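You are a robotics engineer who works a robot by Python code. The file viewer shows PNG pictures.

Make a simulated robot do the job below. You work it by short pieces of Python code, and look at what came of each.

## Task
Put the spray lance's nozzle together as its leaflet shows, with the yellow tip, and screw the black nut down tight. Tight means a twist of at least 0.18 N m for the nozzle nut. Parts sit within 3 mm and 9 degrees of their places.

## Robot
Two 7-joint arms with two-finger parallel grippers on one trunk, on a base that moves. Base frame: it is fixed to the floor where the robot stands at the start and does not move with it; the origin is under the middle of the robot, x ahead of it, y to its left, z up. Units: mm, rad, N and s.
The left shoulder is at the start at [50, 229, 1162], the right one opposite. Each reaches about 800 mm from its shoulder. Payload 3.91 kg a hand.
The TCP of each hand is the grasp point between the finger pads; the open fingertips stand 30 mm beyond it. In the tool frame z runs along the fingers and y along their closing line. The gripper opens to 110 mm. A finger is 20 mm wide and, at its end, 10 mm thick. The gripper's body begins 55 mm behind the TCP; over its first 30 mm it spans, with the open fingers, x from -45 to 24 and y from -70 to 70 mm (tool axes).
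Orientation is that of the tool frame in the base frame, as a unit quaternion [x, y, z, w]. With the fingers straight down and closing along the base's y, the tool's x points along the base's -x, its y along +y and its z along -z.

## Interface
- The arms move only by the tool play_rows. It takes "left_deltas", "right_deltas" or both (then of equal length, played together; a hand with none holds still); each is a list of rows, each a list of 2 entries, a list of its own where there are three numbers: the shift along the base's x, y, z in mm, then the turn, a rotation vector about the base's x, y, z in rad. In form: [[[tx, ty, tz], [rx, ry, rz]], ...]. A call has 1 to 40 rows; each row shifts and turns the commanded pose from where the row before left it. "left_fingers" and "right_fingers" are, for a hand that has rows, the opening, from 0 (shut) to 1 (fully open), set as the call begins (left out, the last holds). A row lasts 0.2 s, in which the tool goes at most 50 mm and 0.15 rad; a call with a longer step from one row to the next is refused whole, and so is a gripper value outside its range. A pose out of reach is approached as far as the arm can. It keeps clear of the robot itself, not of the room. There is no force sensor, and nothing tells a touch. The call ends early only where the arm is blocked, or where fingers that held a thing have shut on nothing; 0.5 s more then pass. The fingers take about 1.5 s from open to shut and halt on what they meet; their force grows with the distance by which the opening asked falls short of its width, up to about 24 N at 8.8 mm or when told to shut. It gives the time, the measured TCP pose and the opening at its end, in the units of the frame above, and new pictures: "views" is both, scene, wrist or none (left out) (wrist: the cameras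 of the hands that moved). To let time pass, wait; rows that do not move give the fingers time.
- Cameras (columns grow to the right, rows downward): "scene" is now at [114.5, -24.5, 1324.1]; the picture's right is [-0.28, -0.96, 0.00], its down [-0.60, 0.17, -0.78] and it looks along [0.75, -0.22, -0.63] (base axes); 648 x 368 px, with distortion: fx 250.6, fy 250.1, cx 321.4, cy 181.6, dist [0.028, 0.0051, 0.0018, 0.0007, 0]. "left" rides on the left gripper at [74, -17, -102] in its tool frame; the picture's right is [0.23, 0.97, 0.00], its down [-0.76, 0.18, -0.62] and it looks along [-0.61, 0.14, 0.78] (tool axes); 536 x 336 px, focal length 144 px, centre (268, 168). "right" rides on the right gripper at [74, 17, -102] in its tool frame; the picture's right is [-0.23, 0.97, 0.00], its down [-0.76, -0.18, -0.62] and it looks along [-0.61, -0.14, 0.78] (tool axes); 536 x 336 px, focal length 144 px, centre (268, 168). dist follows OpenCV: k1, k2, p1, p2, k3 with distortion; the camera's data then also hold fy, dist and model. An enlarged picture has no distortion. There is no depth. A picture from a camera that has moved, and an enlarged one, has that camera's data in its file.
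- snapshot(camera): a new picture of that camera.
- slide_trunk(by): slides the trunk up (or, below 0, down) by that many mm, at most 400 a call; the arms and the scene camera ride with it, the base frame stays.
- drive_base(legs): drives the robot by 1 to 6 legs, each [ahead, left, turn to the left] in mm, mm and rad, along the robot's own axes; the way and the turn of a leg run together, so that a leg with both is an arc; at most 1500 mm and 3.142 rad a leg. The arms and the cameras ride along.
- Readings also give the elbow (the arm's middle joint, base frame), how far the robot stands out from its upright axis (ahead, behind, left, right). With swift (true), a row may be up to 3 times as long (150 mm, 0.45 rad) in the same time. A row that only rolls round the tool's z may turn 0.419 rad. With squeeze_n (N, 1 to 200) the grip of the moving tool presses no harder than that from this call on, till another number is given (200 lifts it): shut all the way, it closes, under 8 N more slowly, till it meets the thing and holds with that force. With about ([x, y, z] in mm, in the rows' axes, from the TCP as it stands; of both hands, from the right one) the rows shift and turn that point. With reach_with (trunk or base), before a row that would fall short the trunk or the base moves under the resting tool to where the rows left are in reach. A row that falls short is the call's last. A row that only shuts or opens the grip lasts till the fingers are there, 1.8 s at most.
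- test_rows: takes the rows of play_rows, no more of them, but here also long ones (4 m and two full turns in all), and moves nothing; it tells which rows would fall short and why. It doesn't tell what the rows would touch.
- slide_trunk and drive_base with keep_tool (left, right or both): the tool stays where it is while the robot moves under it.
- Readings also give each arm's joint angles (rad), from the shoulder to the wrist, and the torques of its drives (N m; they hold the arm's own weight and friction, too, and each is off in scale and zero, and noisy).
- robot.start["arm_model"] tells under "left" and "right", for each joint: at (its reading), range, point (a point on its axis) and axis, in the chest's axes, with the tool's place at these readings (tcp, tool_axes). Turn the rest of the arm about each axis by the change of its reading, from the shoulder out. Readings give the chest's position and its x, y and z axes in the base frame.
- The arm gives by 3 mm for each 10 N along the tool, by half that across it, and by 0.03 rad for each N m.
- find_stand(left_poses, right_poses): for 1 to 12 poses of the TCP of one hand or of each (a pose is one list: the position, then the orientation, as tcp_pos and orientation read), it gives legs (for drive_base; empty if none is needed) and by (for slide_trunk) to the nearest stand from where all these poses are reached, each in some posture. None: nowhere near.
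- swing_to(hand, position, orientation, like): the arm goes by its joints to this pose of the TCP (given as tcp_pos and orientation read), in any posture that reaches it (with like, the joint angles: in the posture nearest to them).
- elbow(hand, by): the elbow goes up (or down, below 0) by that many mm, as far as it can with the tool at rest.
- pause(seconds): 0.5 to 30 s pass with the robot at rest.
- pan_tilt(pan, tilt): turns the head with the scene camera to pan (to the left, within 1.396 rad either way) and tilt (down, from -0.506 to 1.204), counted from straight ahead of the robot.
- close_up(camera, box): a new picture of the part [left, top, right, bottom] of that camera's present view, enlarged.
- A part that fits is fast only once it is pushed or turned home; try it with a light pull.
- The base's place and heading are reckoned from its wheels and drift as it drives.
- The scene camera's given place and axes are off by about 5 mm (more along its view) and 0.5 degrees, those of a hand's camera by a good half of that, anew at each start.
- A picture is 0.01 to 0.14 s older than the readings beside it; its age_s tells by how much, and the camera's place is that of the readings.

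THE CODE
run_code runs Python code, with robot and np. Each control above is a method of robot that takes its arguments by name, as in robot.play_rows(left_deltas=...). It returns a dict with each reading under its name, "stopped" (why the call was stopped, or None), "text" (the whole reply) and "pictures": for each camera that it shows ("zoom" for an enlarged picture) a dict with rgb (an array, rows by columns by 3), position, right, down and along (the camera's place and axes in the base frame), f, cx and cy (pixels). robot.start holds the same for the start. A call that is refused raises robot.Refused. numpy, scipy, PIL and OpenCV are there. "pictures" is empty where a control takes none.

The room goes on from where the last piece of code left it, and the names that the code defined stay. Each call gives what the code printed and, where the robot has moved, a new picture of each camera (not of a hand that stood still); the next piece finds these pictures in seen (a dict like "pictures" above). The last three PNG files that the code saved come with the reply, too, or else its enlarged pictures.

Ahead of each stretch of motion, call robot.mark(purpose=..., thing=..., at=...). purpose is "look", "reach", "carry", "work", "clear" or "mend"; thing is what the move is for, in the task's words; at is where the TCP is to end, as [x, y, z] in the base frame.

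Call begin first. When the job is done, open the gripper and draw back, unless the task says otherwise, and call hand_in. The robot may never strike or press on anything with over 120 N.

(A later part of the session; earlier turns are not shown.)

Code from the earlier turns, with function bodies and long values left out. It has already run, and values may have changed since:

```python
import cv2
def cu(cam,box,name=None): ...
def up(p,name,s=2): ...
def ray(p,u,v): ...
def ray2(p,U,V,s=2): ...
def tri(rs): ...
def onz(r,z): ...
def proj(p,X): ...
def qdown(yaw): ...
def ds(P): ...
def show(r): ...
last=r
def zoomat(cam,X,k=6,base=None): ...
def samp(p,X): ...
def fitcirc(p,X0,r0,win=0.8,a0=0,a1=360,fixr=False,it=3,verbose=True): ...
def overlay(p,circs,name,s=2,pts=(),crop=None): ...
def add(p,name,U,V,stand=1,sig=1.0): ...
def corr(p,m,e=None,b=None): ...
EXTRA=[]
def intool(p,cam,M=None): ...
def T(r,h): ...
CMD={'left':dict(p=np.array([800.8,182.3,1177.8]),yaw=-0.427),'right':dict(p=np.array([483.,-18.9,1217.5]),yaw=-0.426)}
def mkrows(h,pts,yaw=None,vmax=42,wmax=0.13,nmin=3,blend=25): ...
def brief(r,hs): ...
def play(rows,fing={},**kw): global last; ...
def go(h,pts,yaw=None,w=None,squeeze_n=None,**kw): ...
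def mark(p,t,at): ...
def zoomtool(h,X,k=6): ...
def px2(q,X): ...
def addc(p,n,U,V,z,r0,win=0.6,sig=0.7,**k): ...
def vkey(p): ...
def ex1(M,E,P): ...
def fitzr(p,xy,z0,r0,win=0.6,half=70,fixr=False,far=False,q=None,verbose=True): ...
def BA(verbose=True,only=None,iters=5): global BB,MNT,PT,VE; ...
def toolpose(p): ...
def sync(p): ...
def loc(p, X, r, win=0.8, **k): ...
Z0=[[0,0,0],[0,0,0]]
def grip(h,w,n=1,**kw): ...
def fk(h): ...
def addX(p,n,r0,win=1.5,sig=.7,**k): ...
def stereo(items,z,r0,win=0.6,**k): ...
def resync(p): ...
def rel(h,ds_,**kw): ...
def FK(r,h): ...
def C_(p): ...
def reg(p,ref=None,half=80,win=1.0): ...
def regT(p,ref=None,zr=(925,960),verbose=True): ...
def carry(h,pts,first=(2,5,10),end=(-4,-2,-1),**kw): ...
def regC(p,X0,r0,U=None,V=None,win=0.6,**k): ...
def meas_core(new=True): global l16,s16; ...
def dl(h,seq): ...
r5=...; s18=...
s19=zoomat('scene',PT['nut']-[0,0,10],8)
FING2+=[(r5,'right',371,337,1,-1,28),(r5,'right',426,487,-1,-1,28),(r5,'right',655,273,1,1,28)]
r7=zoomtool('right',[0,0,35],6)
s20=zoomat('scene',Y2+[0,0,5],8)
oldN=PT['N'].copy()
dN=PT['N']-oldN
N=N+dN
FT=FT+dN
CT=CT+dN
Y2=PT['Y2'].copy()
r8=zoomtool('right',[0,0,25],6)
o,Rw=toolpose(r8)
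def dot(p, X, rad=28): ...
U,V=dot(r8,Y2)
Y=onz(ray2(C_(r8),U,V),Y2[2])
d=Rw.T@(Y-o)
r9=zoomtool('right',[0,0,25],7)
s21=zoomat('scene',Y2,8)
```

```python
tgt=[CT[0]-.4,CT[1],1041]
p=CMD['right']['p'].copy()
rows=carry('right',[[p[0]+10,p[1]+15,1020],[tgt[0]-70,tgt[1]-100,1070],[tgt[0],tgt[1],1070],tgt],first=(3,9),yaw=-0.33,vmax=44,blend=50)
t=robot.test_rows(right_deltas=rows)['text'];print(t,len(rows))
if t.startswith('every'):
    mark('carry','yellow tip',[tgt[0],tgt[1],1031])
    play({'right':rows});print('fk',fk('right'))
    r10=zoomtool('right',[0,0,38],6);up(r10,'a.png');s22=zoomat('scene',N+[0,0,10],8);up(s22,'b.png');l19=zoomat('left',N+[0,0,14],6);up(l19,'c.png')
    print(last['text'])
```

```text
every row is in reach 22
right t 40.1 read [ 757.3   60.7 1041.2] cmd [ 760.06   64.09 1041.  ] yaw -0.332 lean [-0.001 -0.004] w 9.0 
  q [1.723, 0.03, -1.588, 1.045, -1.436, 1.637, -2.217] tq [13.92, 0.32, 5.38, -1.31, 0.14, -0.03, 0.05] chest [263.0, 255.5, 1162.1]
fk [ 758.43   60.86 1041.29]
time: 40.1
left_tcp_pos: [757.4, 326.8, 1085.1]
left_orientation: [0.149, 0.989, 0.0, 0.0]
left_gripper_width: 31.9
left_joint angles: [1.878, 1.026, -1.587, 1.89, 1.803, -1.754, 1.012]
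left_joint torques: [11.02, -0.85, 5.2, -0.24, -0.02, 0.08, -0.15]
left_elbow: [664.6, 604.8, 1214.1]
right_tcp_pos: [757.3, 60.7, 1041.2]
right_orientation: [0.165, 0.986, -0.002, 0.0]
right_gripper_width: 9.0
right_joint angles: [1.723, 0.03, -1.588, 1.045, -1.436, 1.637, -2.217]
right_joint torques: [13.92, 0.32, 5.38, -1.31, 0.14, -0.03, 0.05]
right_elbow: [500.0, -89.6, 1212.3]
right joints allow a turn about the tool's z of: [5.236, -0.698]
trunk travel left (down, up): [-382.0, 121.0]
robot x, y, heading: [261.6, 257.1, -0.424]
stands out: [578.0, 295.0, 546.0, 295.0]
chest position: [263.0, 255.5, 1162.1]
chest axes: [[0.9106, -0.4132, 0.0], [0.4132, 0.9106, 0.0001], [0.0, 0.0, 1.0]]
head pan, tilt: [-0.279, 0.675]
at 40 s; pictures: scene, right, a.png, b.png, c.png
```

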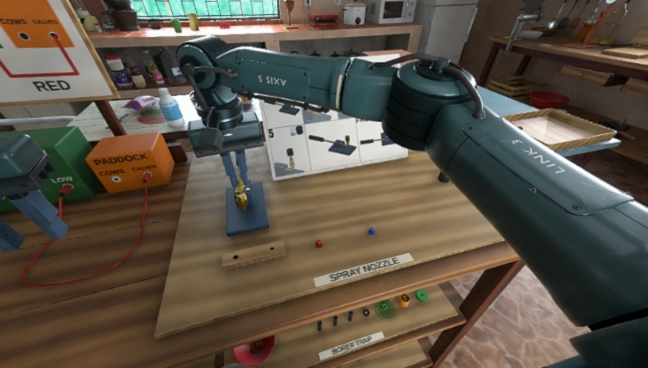

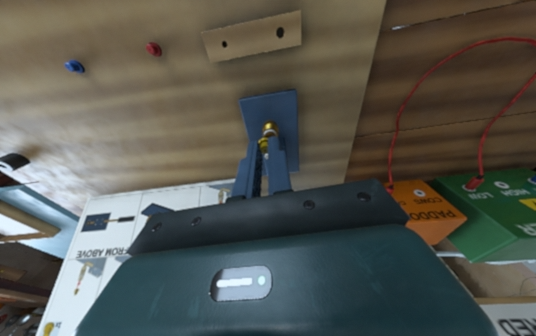

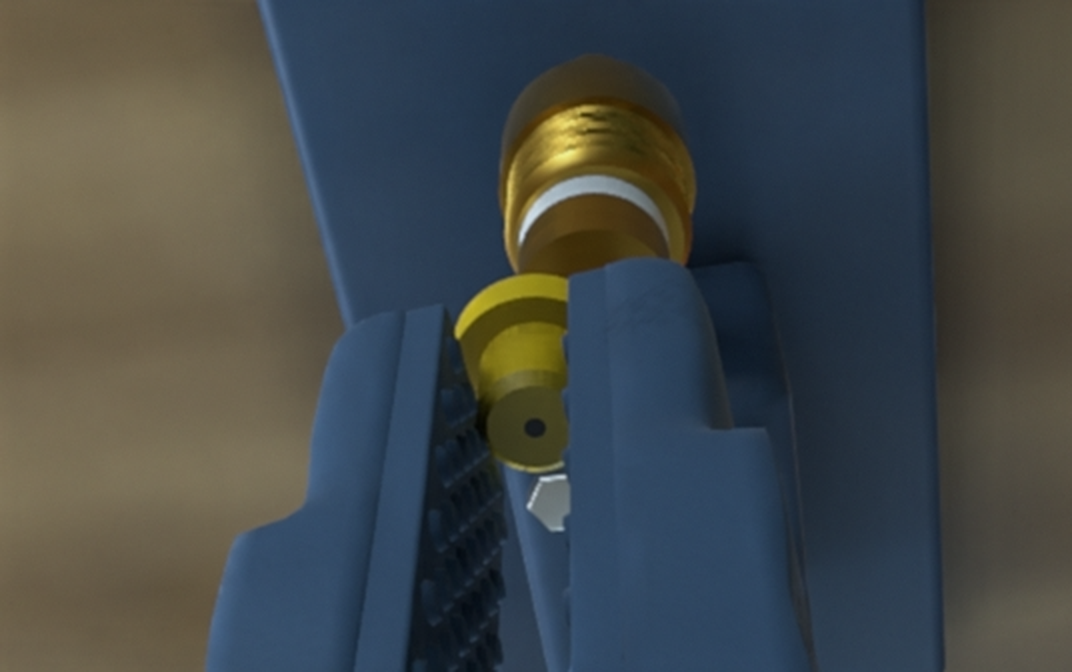

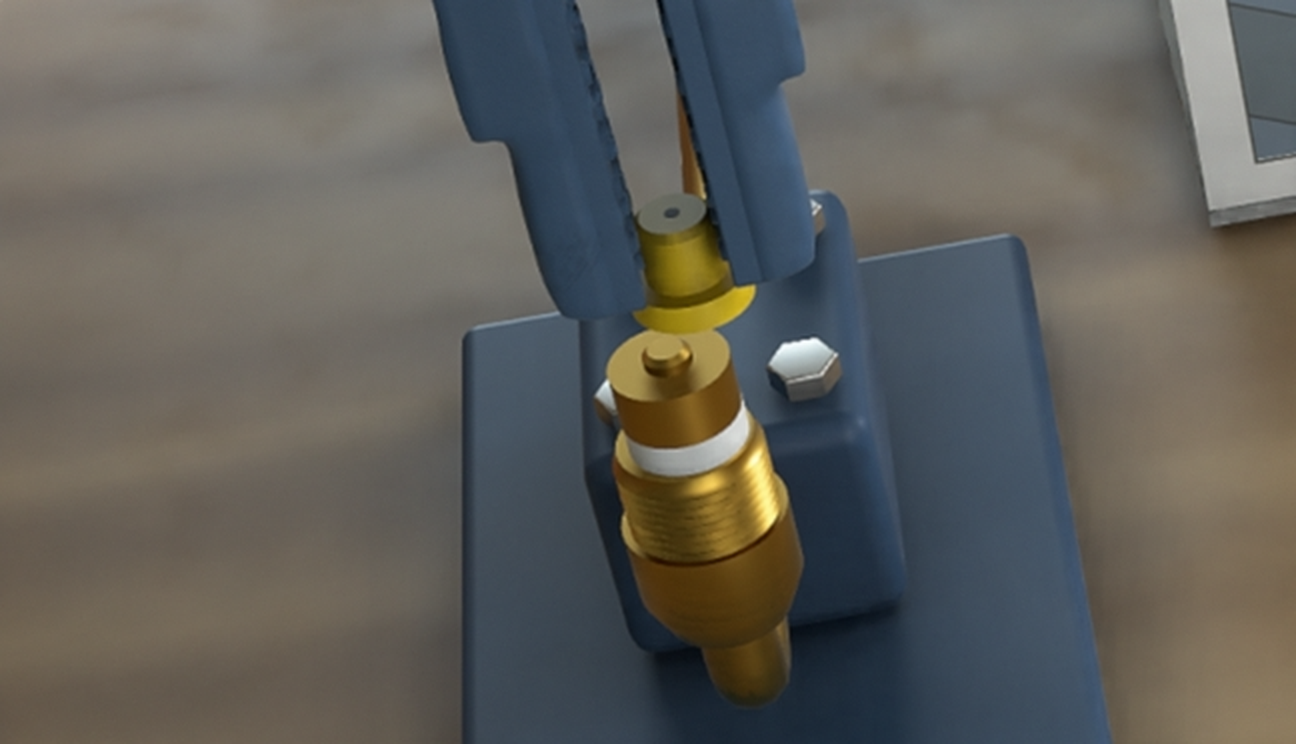

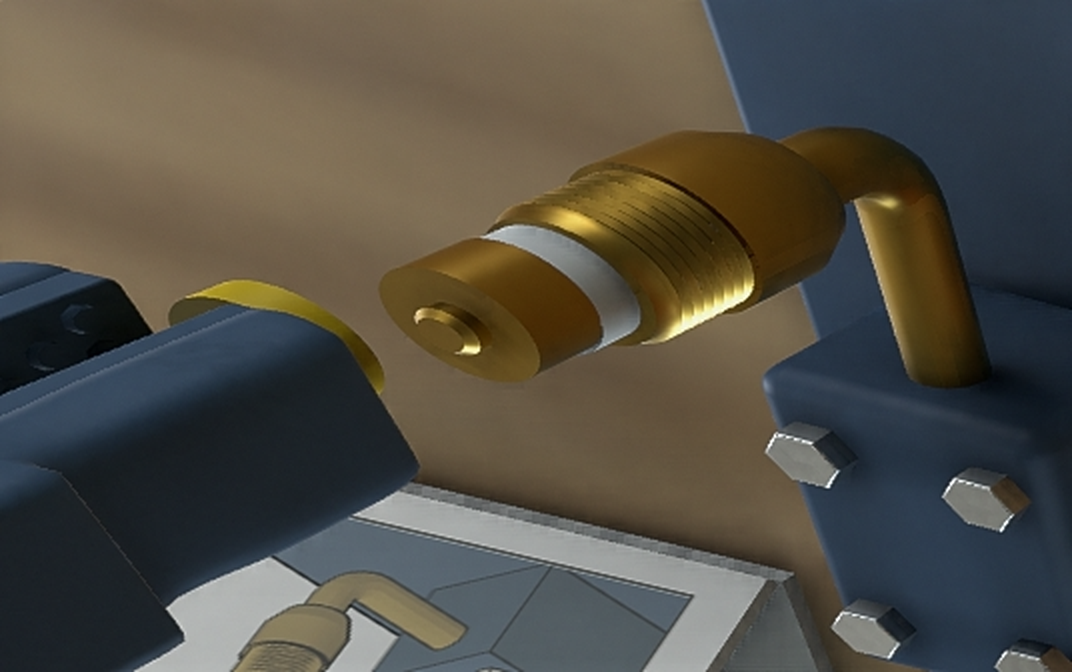

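```python
def azim(p,X): return np.degrees(np.arctan2(*(C_(p)['position'][:2]-X[:2])[::-1]))%360
regT(s22);CT,_=fitcirc(C_(s22),CT,7.47,0.6,fixr=True)
regC(l19,CT,7.47,461,324);print('az',azim(l19,CT),azim(s22,CT),azim(r10,CT))
regC(r10,CT,7.47,594,304,a0=130,a1=215,win=1.0)
t=tri([ray2(C_(r10),534.5,428),ray2(C_(s22),671.5,213)]);print('orifice',t,t[0]-CT)
g=t[0]-[0,0,13]
def arc(p,X,half=65): a=azim(p,X);return (p,*px2(C_(p),X),a-half,a+half)
b=stereo([arc(s22,g,60),arc(l19,g,70)],g[2],7.5,1.2,fixr=True);print('flange foot-CT',b-CT)
cs=[(CT,7.47),(b,7.5),(b+[0,0,4],7.5),(b+[0,0,13],4)]
overlay(C_(r10),cs,'a.png');overlay(C_(s22),cs,'b.png');overlay(C_(l19),cs,'c.png');
```

```text
shift [ 0.21 -0.03 -0.  ]
 circ [760.4   64.14 995.47] r 7.47 mad 0.061 px2 [667.8 361.8]
 circ [761.49  63.65 995.47] r 7.47 mad 0.041 px2 [460.  325.6]
 shift [-1.1   0.49  0.  ]
az 105.83248319666558 163.42567466358298 148.90860223593143
 circ [759.91  64.93 995.47] r 7.47 mad 0.023 px2 [593.8 303.3]
 shift [ 0.48 -0.8   0.  ]
orifice (array([ 756.6,   60.3, 1019.5]), [0.14, 0.14]) [-3.79510848 -3.83639423 24.03281979]
 circ [ 756.69   60.07 1006.5 ] r 7.50 mad 0.026 px2 [693.5 295.1]
 circ [ 756.58   59.98 1006.5 ] r 7.50 mad 0.035 px2 [297.8 341.4]
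=> [ 756.55   60.11 1006.59] [0.01, 0.01]
flange foot-CT [-3.84385593 -4.02527754 11.12689546]
at 40 s; pictures: a.png, b.png, c.png
```

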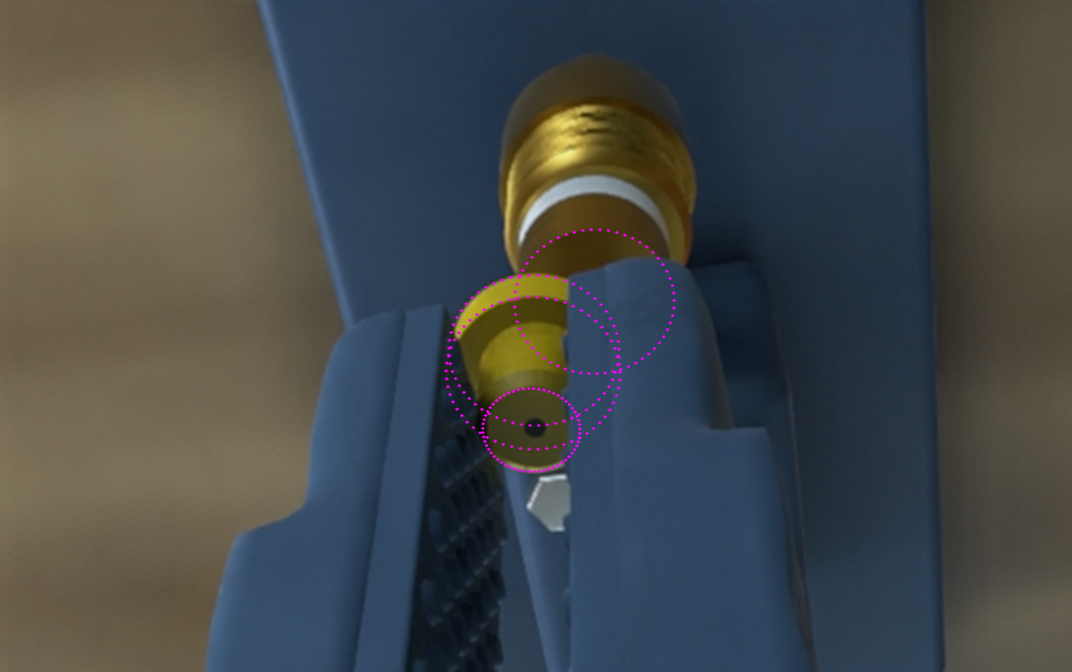

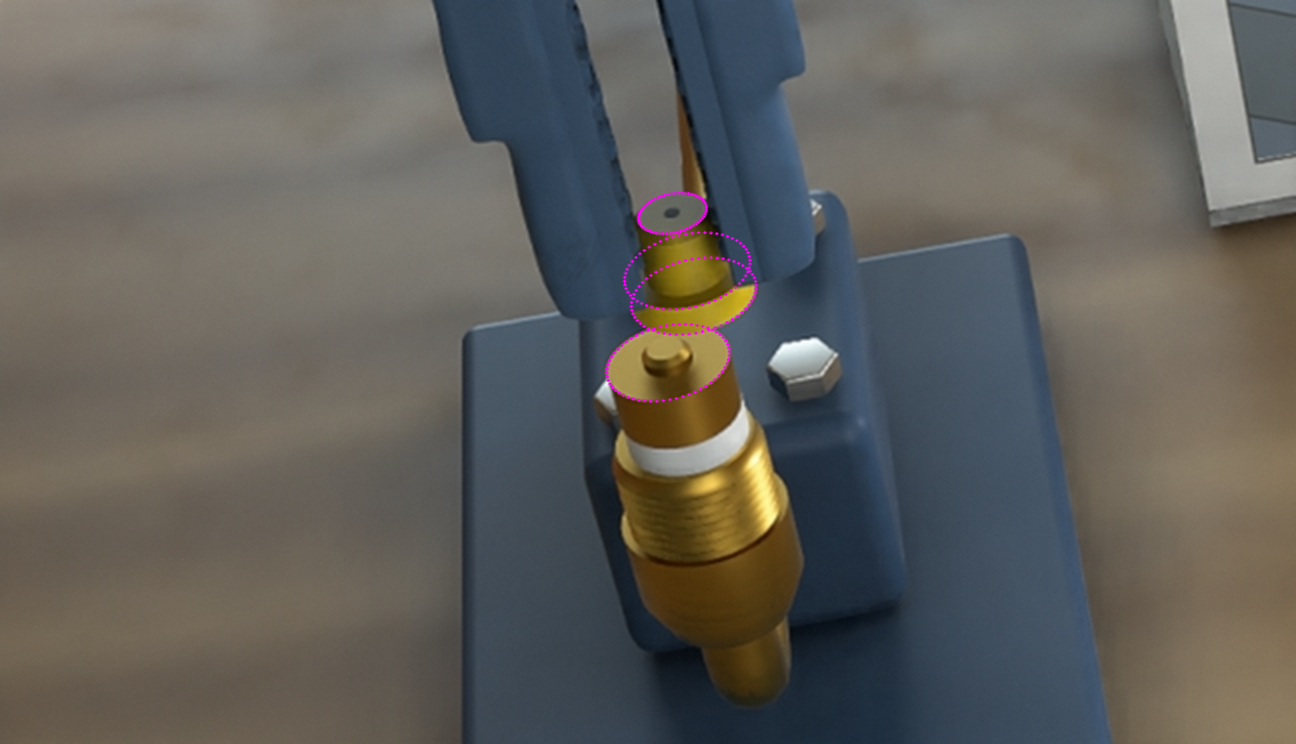

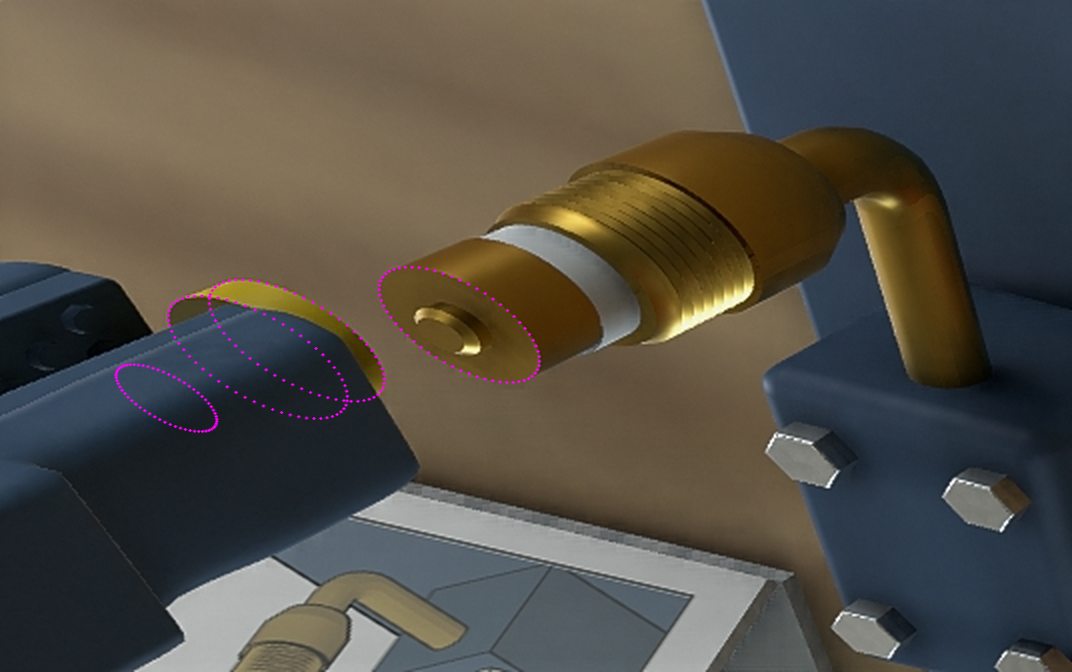

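```python
o,Rw=resync(r10);INT=b-fk('right')
def meas_tip():
    global s23,l20
    s23=zoomat('scene',N+[0,0,10],8);l20=zoomat('left',N+[0,0,14],6)
    regT(s23);regT(l20,l19,(945,975))
    g=fk('right')+INT
    b=stereo([arc(s23,g,60),arc(l20,g,70)],g[2],7.5,1.4,fixr=True);print('flange foot-CT',(b-CT).round(2))
    cs=[(CT,7.47),(b,7.5),(b+[0,0,13],4)]
    overlay(C_(s23),cs,'a.png');overlay(C_(l20),cs,'b.png');return b-CT
rel('right',[[.8,.8,-1],[1.2,1.2,-2],[.7,.7,-2.2],[0,0,-1.4]])
d=meas_tip()
```

```text
sync [-2.54 -4.2  -1.08] lean [ 0.0003 -0.005 ]
right t 41.2 read [ 759.3   64.2 1034. ] cmd [ 760.22   62.59 1033.32] yaw -0.332 lean [ 0.001 -0.004] w 9.0 
  q [1.712, 0.012, -1.593, 1.028, -1.443, 1.627, -2.218] tq [14.21, 0.62, 5.52, -1.28, 0.18, 0.02, 0.07] chest [263.0, 255.5, 1162.1]
fk [ 760.34   64.86 1033.29]
 shift [ 0.22 -0.17 -0.  ]
 shift [-1.09  0.58 -0.  ]
 circ [759.11  64.53 999.96] r 7.50 mad 0.025 px2 [660.3 342. ]
 circ [759.23  64.75 999.96] r 7.50 mad 0.049 px2 [416.7 333.6]
=> [759.31  64.47 999.79] [0.01, 0.01]
flange foot-CT [-1.09  0.34  4.32]
at 41 s; pictures: scene, right, a.png, b.png
```

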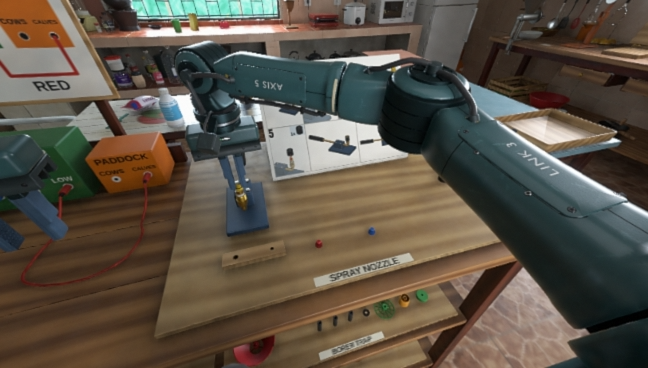

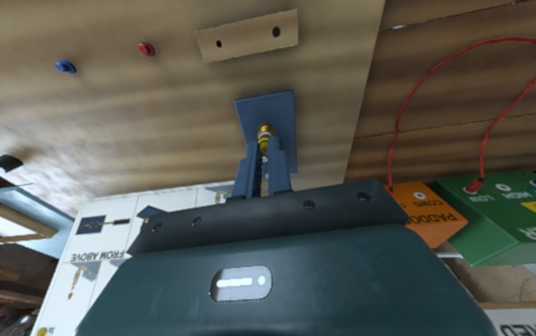

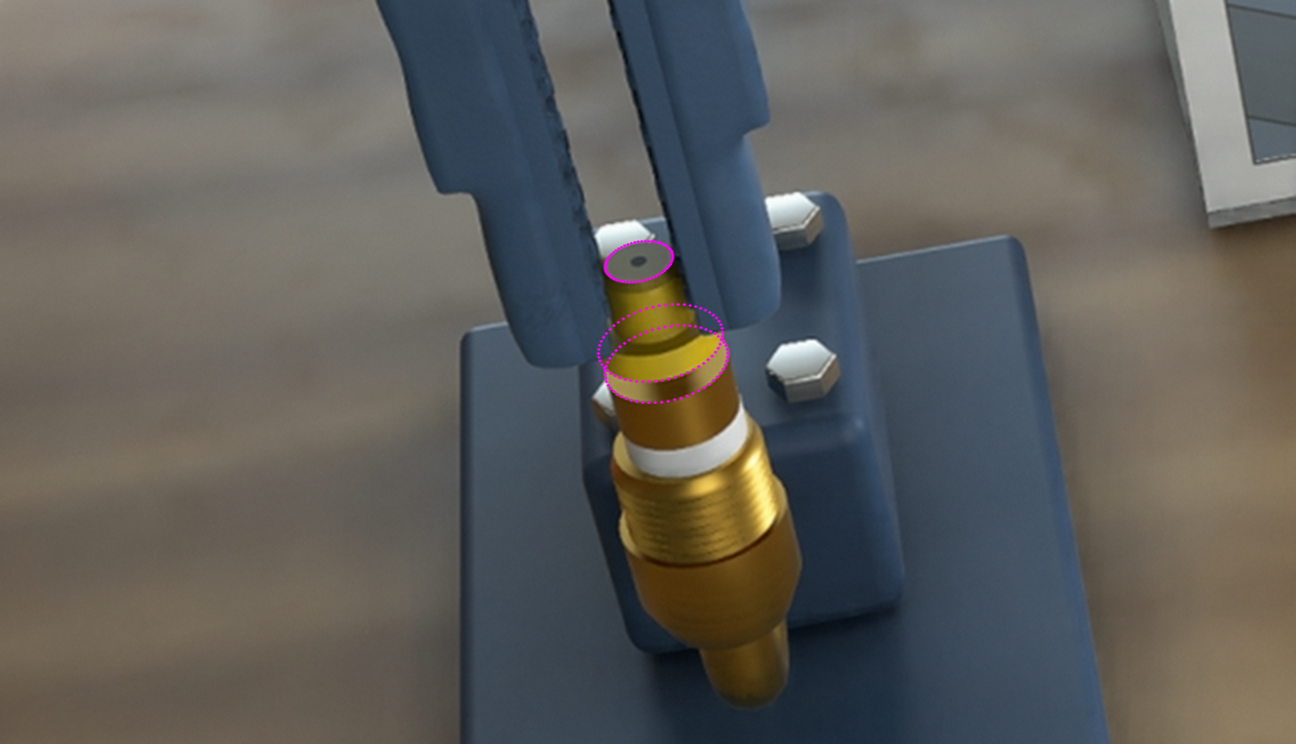

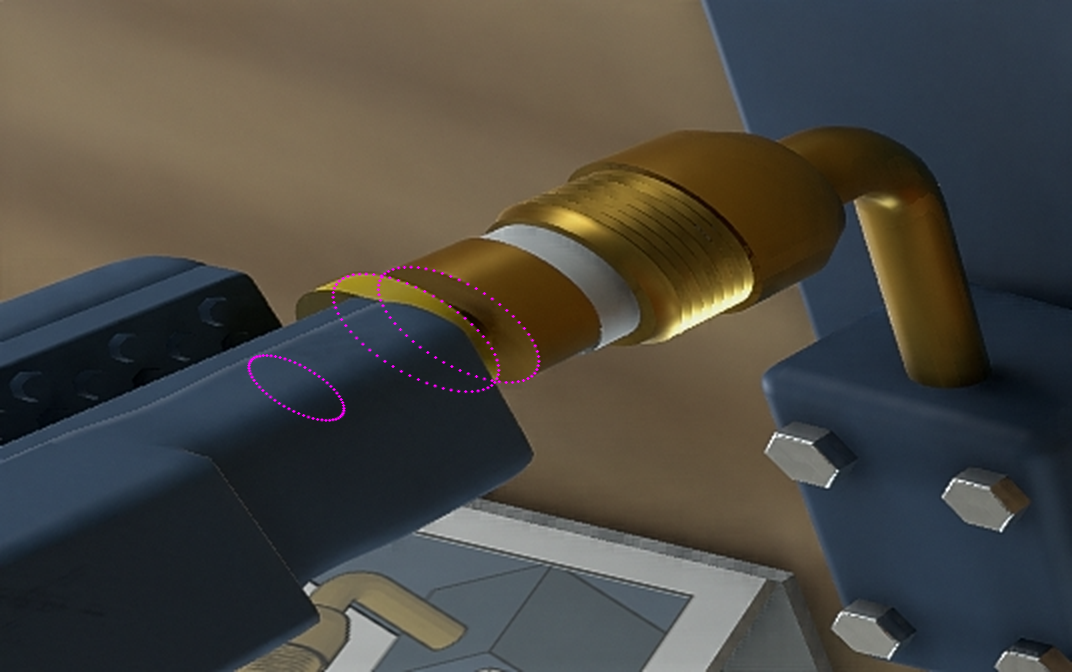

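```python
INT=d+CT-fk('right')
rel('right',[[.7,-.1,-.6],[.45,0,-.7]]);d=meas_tip()
if np.hypot(*d[:2])<0.65:
    INT=d+CT-fk('right');g=d[2]+0.15
    rel('right',[[0,0,-g*.35],[0,0,-g*.4],[0,0,-g*.25]]);d=meas_tip()
```

```text
right t 42.0 read [ 760.9   65.4 1032.2] cmd [ 761.37   62.49 1032.02] yaw -0.336 lean [-0.001 -0.004] w 9.0 
  q [1.709, 0.009, -1.595, 1.018, -1.445, 1.625, -2.222] tq [14.66, -0.41, 5.55, -1.48, 0.23, -0.03, 0.07] chest [263.0, 255.5, 1162.1]
fk [ 761.89   63.73 1031.59]
 shift [ 0.17 -0.17 -0.  ]
 shift [-1.07  0.62 -0.  ]
 circ [760.43  64.37 998.09] r 7.50 mad 0.030 px2 [659.9 347.8]
 circ [760.28  63.14 998.09] r 7.50 mad 0.304 px2 [427.7 335.3]
=> [759.82  64.51 998.82] [0.2, 0.2]
flange foot-CT [-0.58  0.37  3.35]
at 42 s; pictures: scene, a.png, b.png
```

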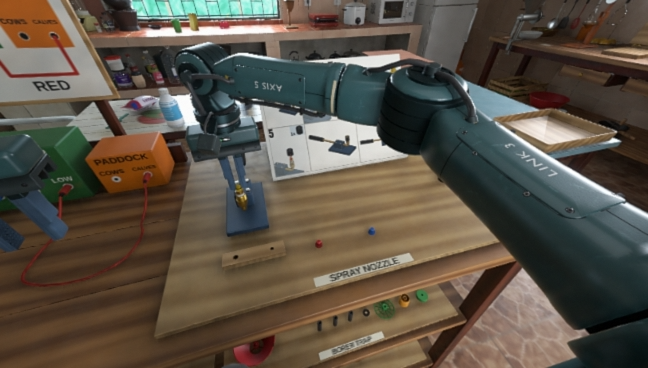

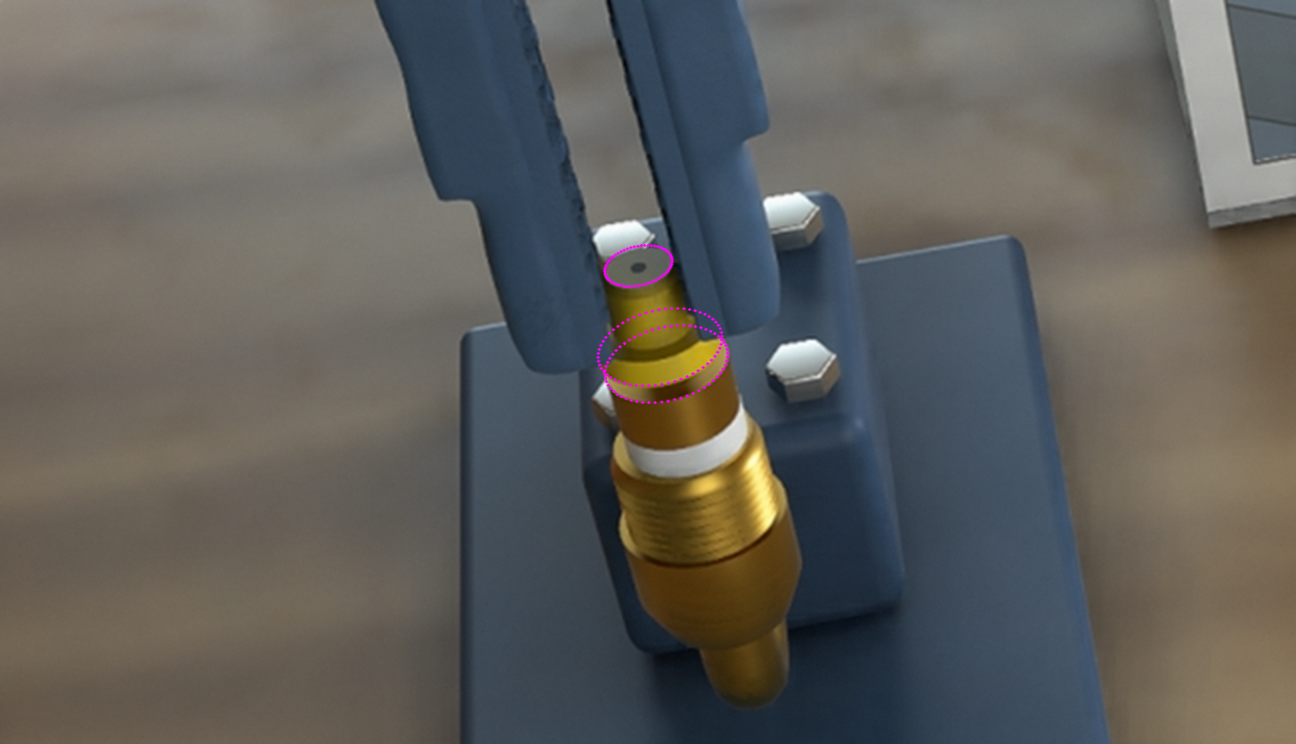

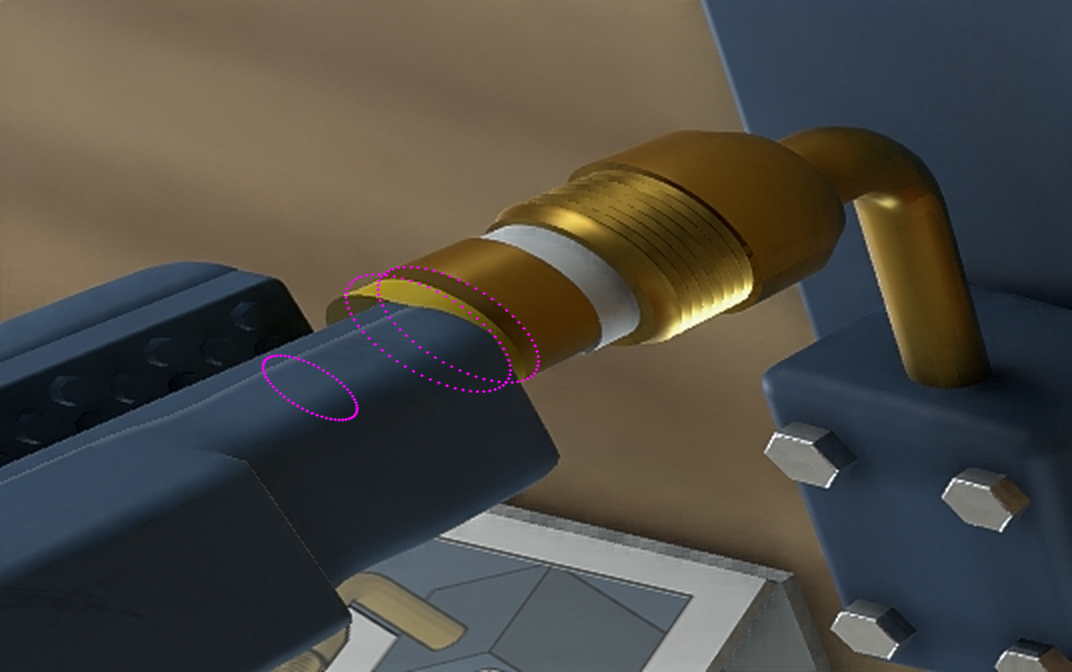

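```python
g=np.array([760.5,64.35,998.])
b=stereo([arc(s23,g,60),(l20,445,339.5,46,166)],g[2],7.5,0.45,fixr=True);d=b-CT;print(d)
if np.hypot(*d[:2])<0.9:
    g=d[2]+0.2
    rel('right',[[-d[0]*.3,-d[1]*.3,-g*.35],[0,0,-g*.4],[0,0,-g*.25]])
    s23=zoomat('scene',N+[0,0,10],9);l20=zoomat('left',N+[0,0,14],7);r11=zoomtool('right',[0,0,33],7)
    regT(s23);regT(l20,l19,(945,975));up(s23,'a.png');up(l20,'b.png');up(r11,'c.png')
```

```text
circ [760.54  64.34 998.  ] r 7.50 mad 0.037 px2 [659.8 347.8]
 circ [760.8   64.73 998.  ] r 7.50 mad 0.043 px2 [445.  338.2]
=> [760.94  64.23 997.67] [0.01, 0.01]
[0.54670516 0.08979101 2.19837011]
right t 42.9 read [ 760.7   65.7 1030.3] cmd [ 761.21   62.46 1029.62] yaw -0.336 lean [-0.001 -0.004] w 9.0 
  q [1.705, 0.005, -1.597, 1.014, -1.447, 1.621, -2.224] tq [14.49, -0.35, 5.2, -1.5, 0.19, -0.02, 0.09] chest [263.0, 255.6, 1162.1]
fk [ 762.63   64.81 1029.14]
 shift [ 0.28 -0.21 -0.  ]
 shift [-1.18  0.5  -0.  ]
at 43 s; pictures: scene, a.png, b.png, c.png
```

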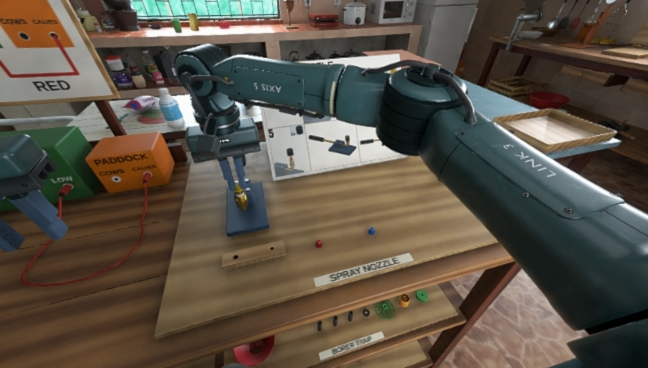

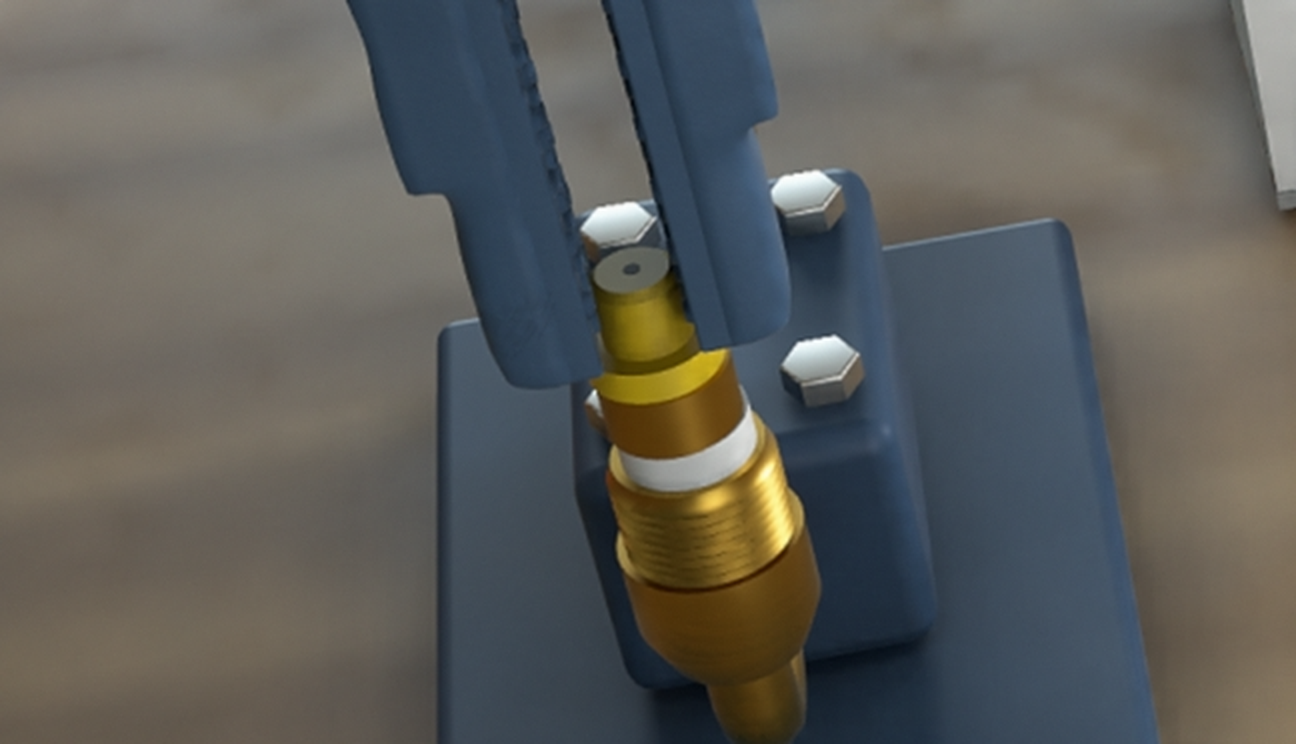

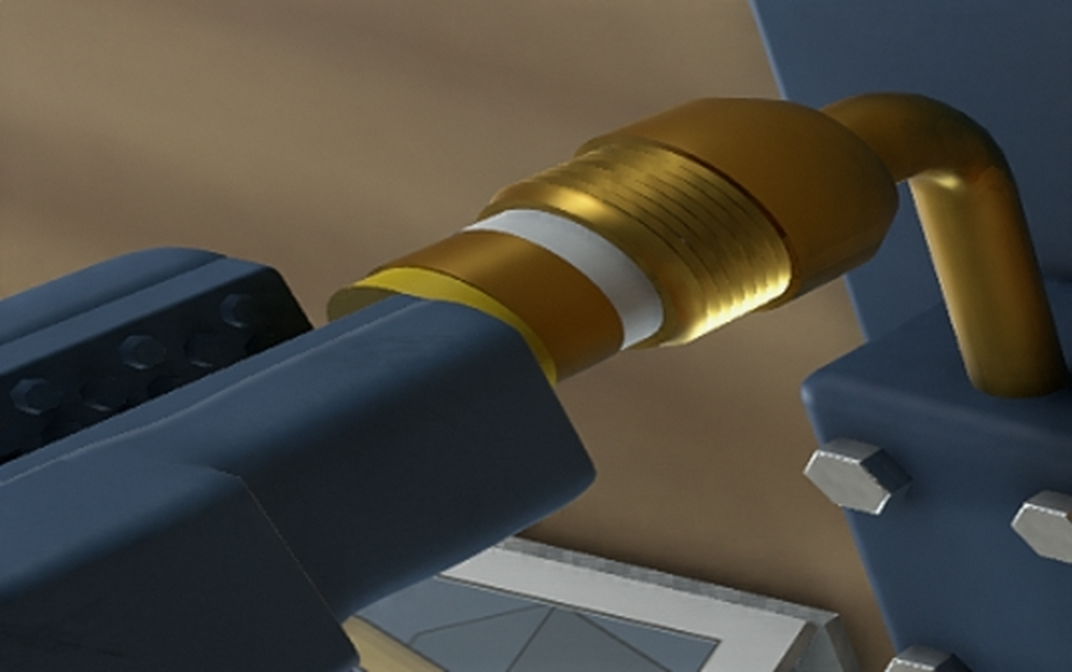

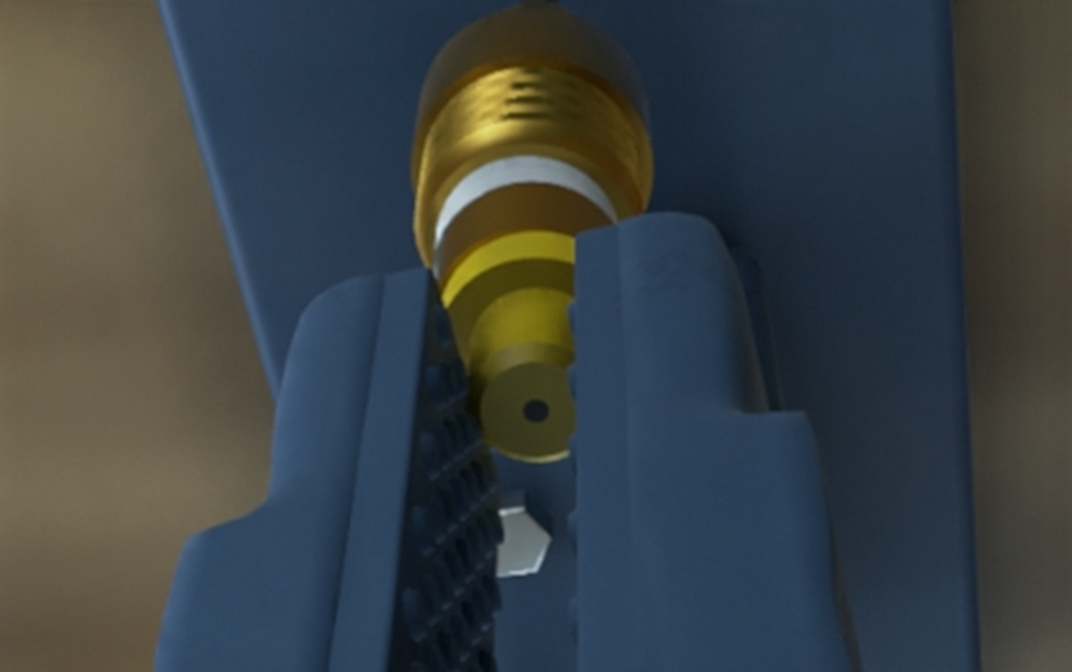

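```python
mark('clear','yellow tip',CMD['right']['p'])
grip('right',50)
s24=zoomat('scene',N+[0,0,10],9);l21=zoomat('left',N+[0,0,14],7);r12=zoomtool('right',[0,0,33],7)
regT(s24);regT(l21,l19,(945,975));up(s24,'a.png');up(l21,'b.png');up(r12,'c.png')
g=CT+[.4,.3,13]
TT,e=tri([ray2(C_(p),*dot(p,g)) for p in (s24,l21)]);print('tip top',TT,e,TT-N)
U,V=dot(r12,g);r12['shift']=TT-onz(ray2(C_(r12),U,V),TT[2]);print(r12['shift']);resync(r12)
NT=PT['nut'].copy()
cs=[fitzr(s19,NT[:2],NT[2]+dz,r,half=hf,win=.9) for dz,r,hf in ((0,5.6,180),(0,13,180),(-26,14.5,85))]
```

```text
right t 43.9 read [ 760.7   65.8 1030.1] cmd [ 761.21   62.46 1029.62] yaw -0.336 lean [-0.001 -0.004] w 50.2 
  q [1.703, 0.003, -1.597, 1.014, -1.447, 1.621, -2.224] tq [14.83, 0.57, 5.23, -1.62, 0.21, 0.05, 0.04] chest [263.0, 255.5, 1162.1]
 shift [ 0.22 -0.24 -0.  ]
 shift [-1.1   0.61 -0.  ]
tip top [ 761.4   65.1 1008.1] [0.22, 0.22] [ 0.11816317  0.80354509 25.63281979]
[-0.05568038 -1.32725787  0.        ]
sync [0.66 2.43 0.24] lean [-0.0014 -0.0036]
 z 920.20 r 5.51 mad 0.060
 z 920.13 r 12.93 mad 0.074
 z 894.02 r 14.60 mad 0.100
at 44 s; pictures: scene, right, a.png, b.png, c.png
```

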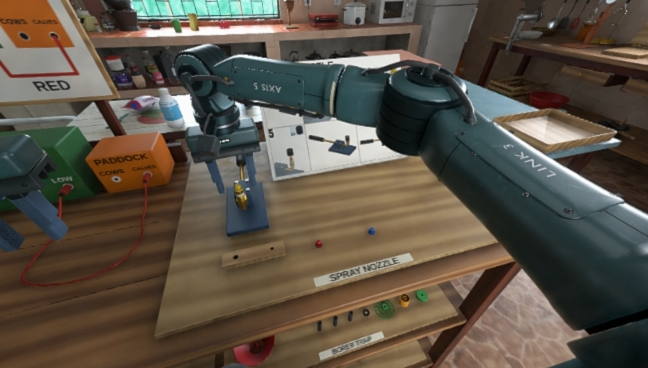

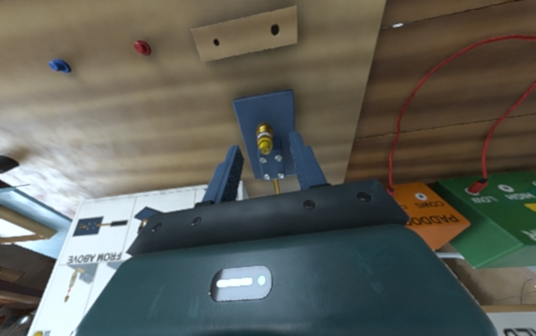

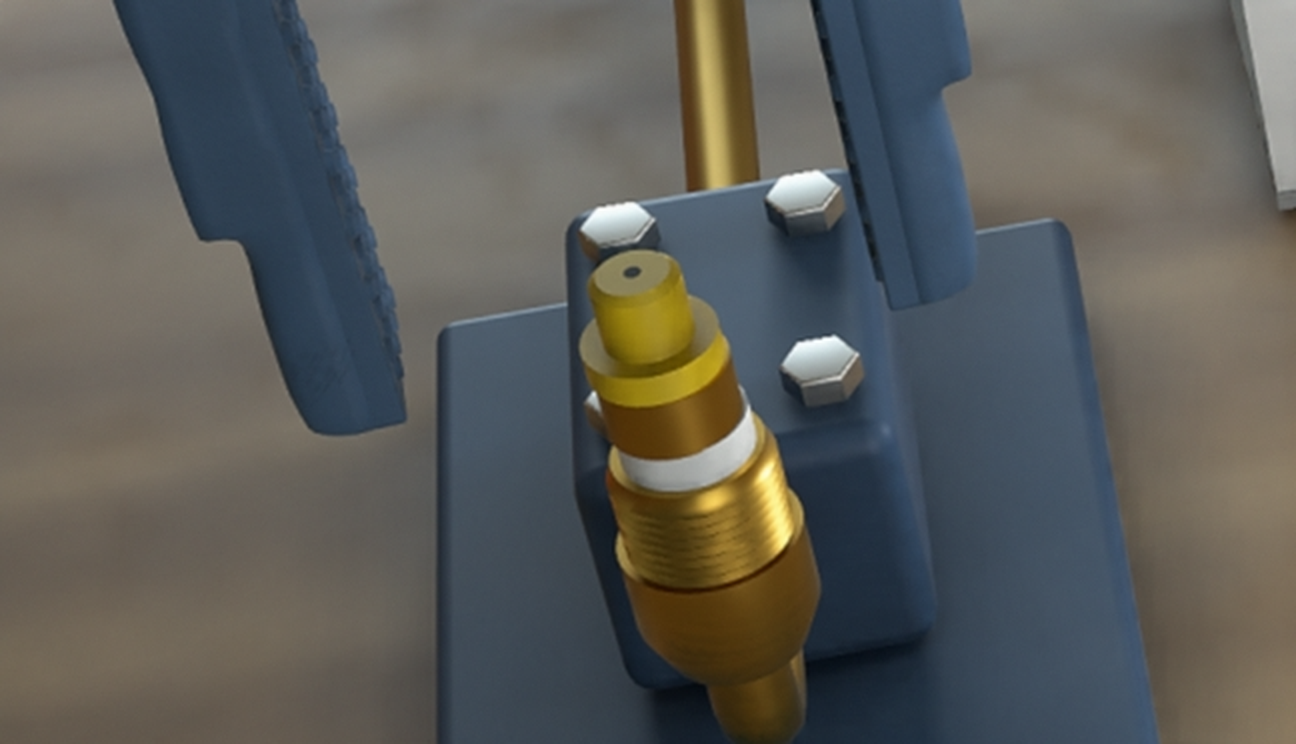

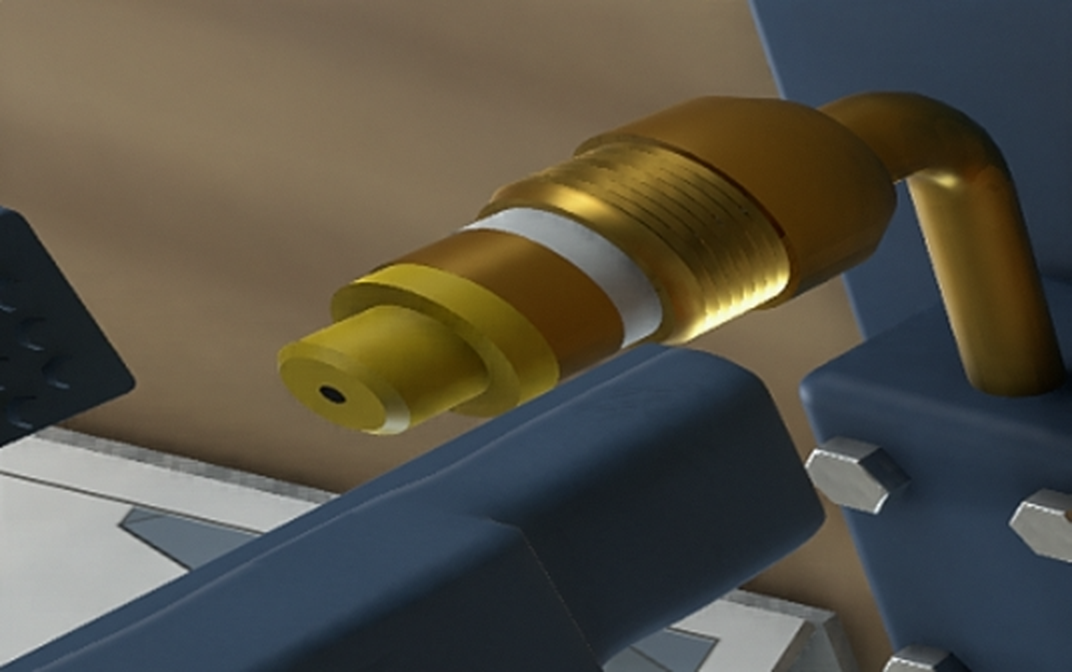

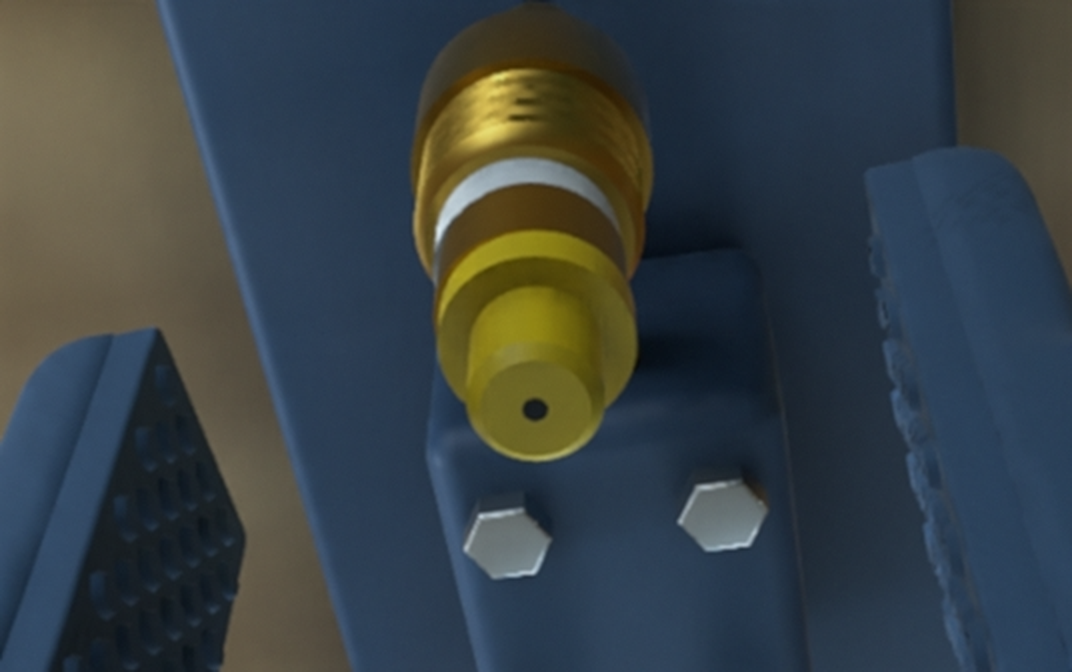

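```python
p=CMD['right']['p'].copy();tgt=[NT[0]-1.5,NT[1]-1.5,960]
rows=carry('right',[[p[0],p[1],1075],[p[0]-75,p[1]-110,1075],[tgt[0],tgt[1],1010],tgt],first=(4,),end=(-4,-2),yaw=-1.05,vmax=44,blend=45)
t=robot.test_rows(right_deltas=rows)['text'];print(t,len(rows))
if t.startswith('every'):
    mark('reach','black nut',[NT[0],NT[1],931])
    play({'right':rows});print('fk',fk('right'))
    r13=zoomtool('right',[0,0,42],4);up(r13,'a.png');s25=zoomat('scene',NT,7);up(s25,'b.png')
    print(px2(C_(r13),NT),px2(C_(s25),NT))
```

```text
every row is in reach 20
right t 48.3 read [ 560.6 -425.4  958.4] cmd [ 561.14 -425.75  960.  ] yaw -1.052 lean [ 0.002 -0.001] w 50.2 
  q [1.585, 0.918, -1.649, 0.871, -1.52, 1.524, -2.566] tq [13.27, -0.48, 5.01, -0.76, 0.17, 0.07, 0.12] chest [262.3, 255.7, 1161.2]
fk [ 560.69 -426.28  961.26]
[544.83772444 341.18251025] [685.34283427 392.15563715]
at 48 s; pictures: scene, right, a.png, b.png
```

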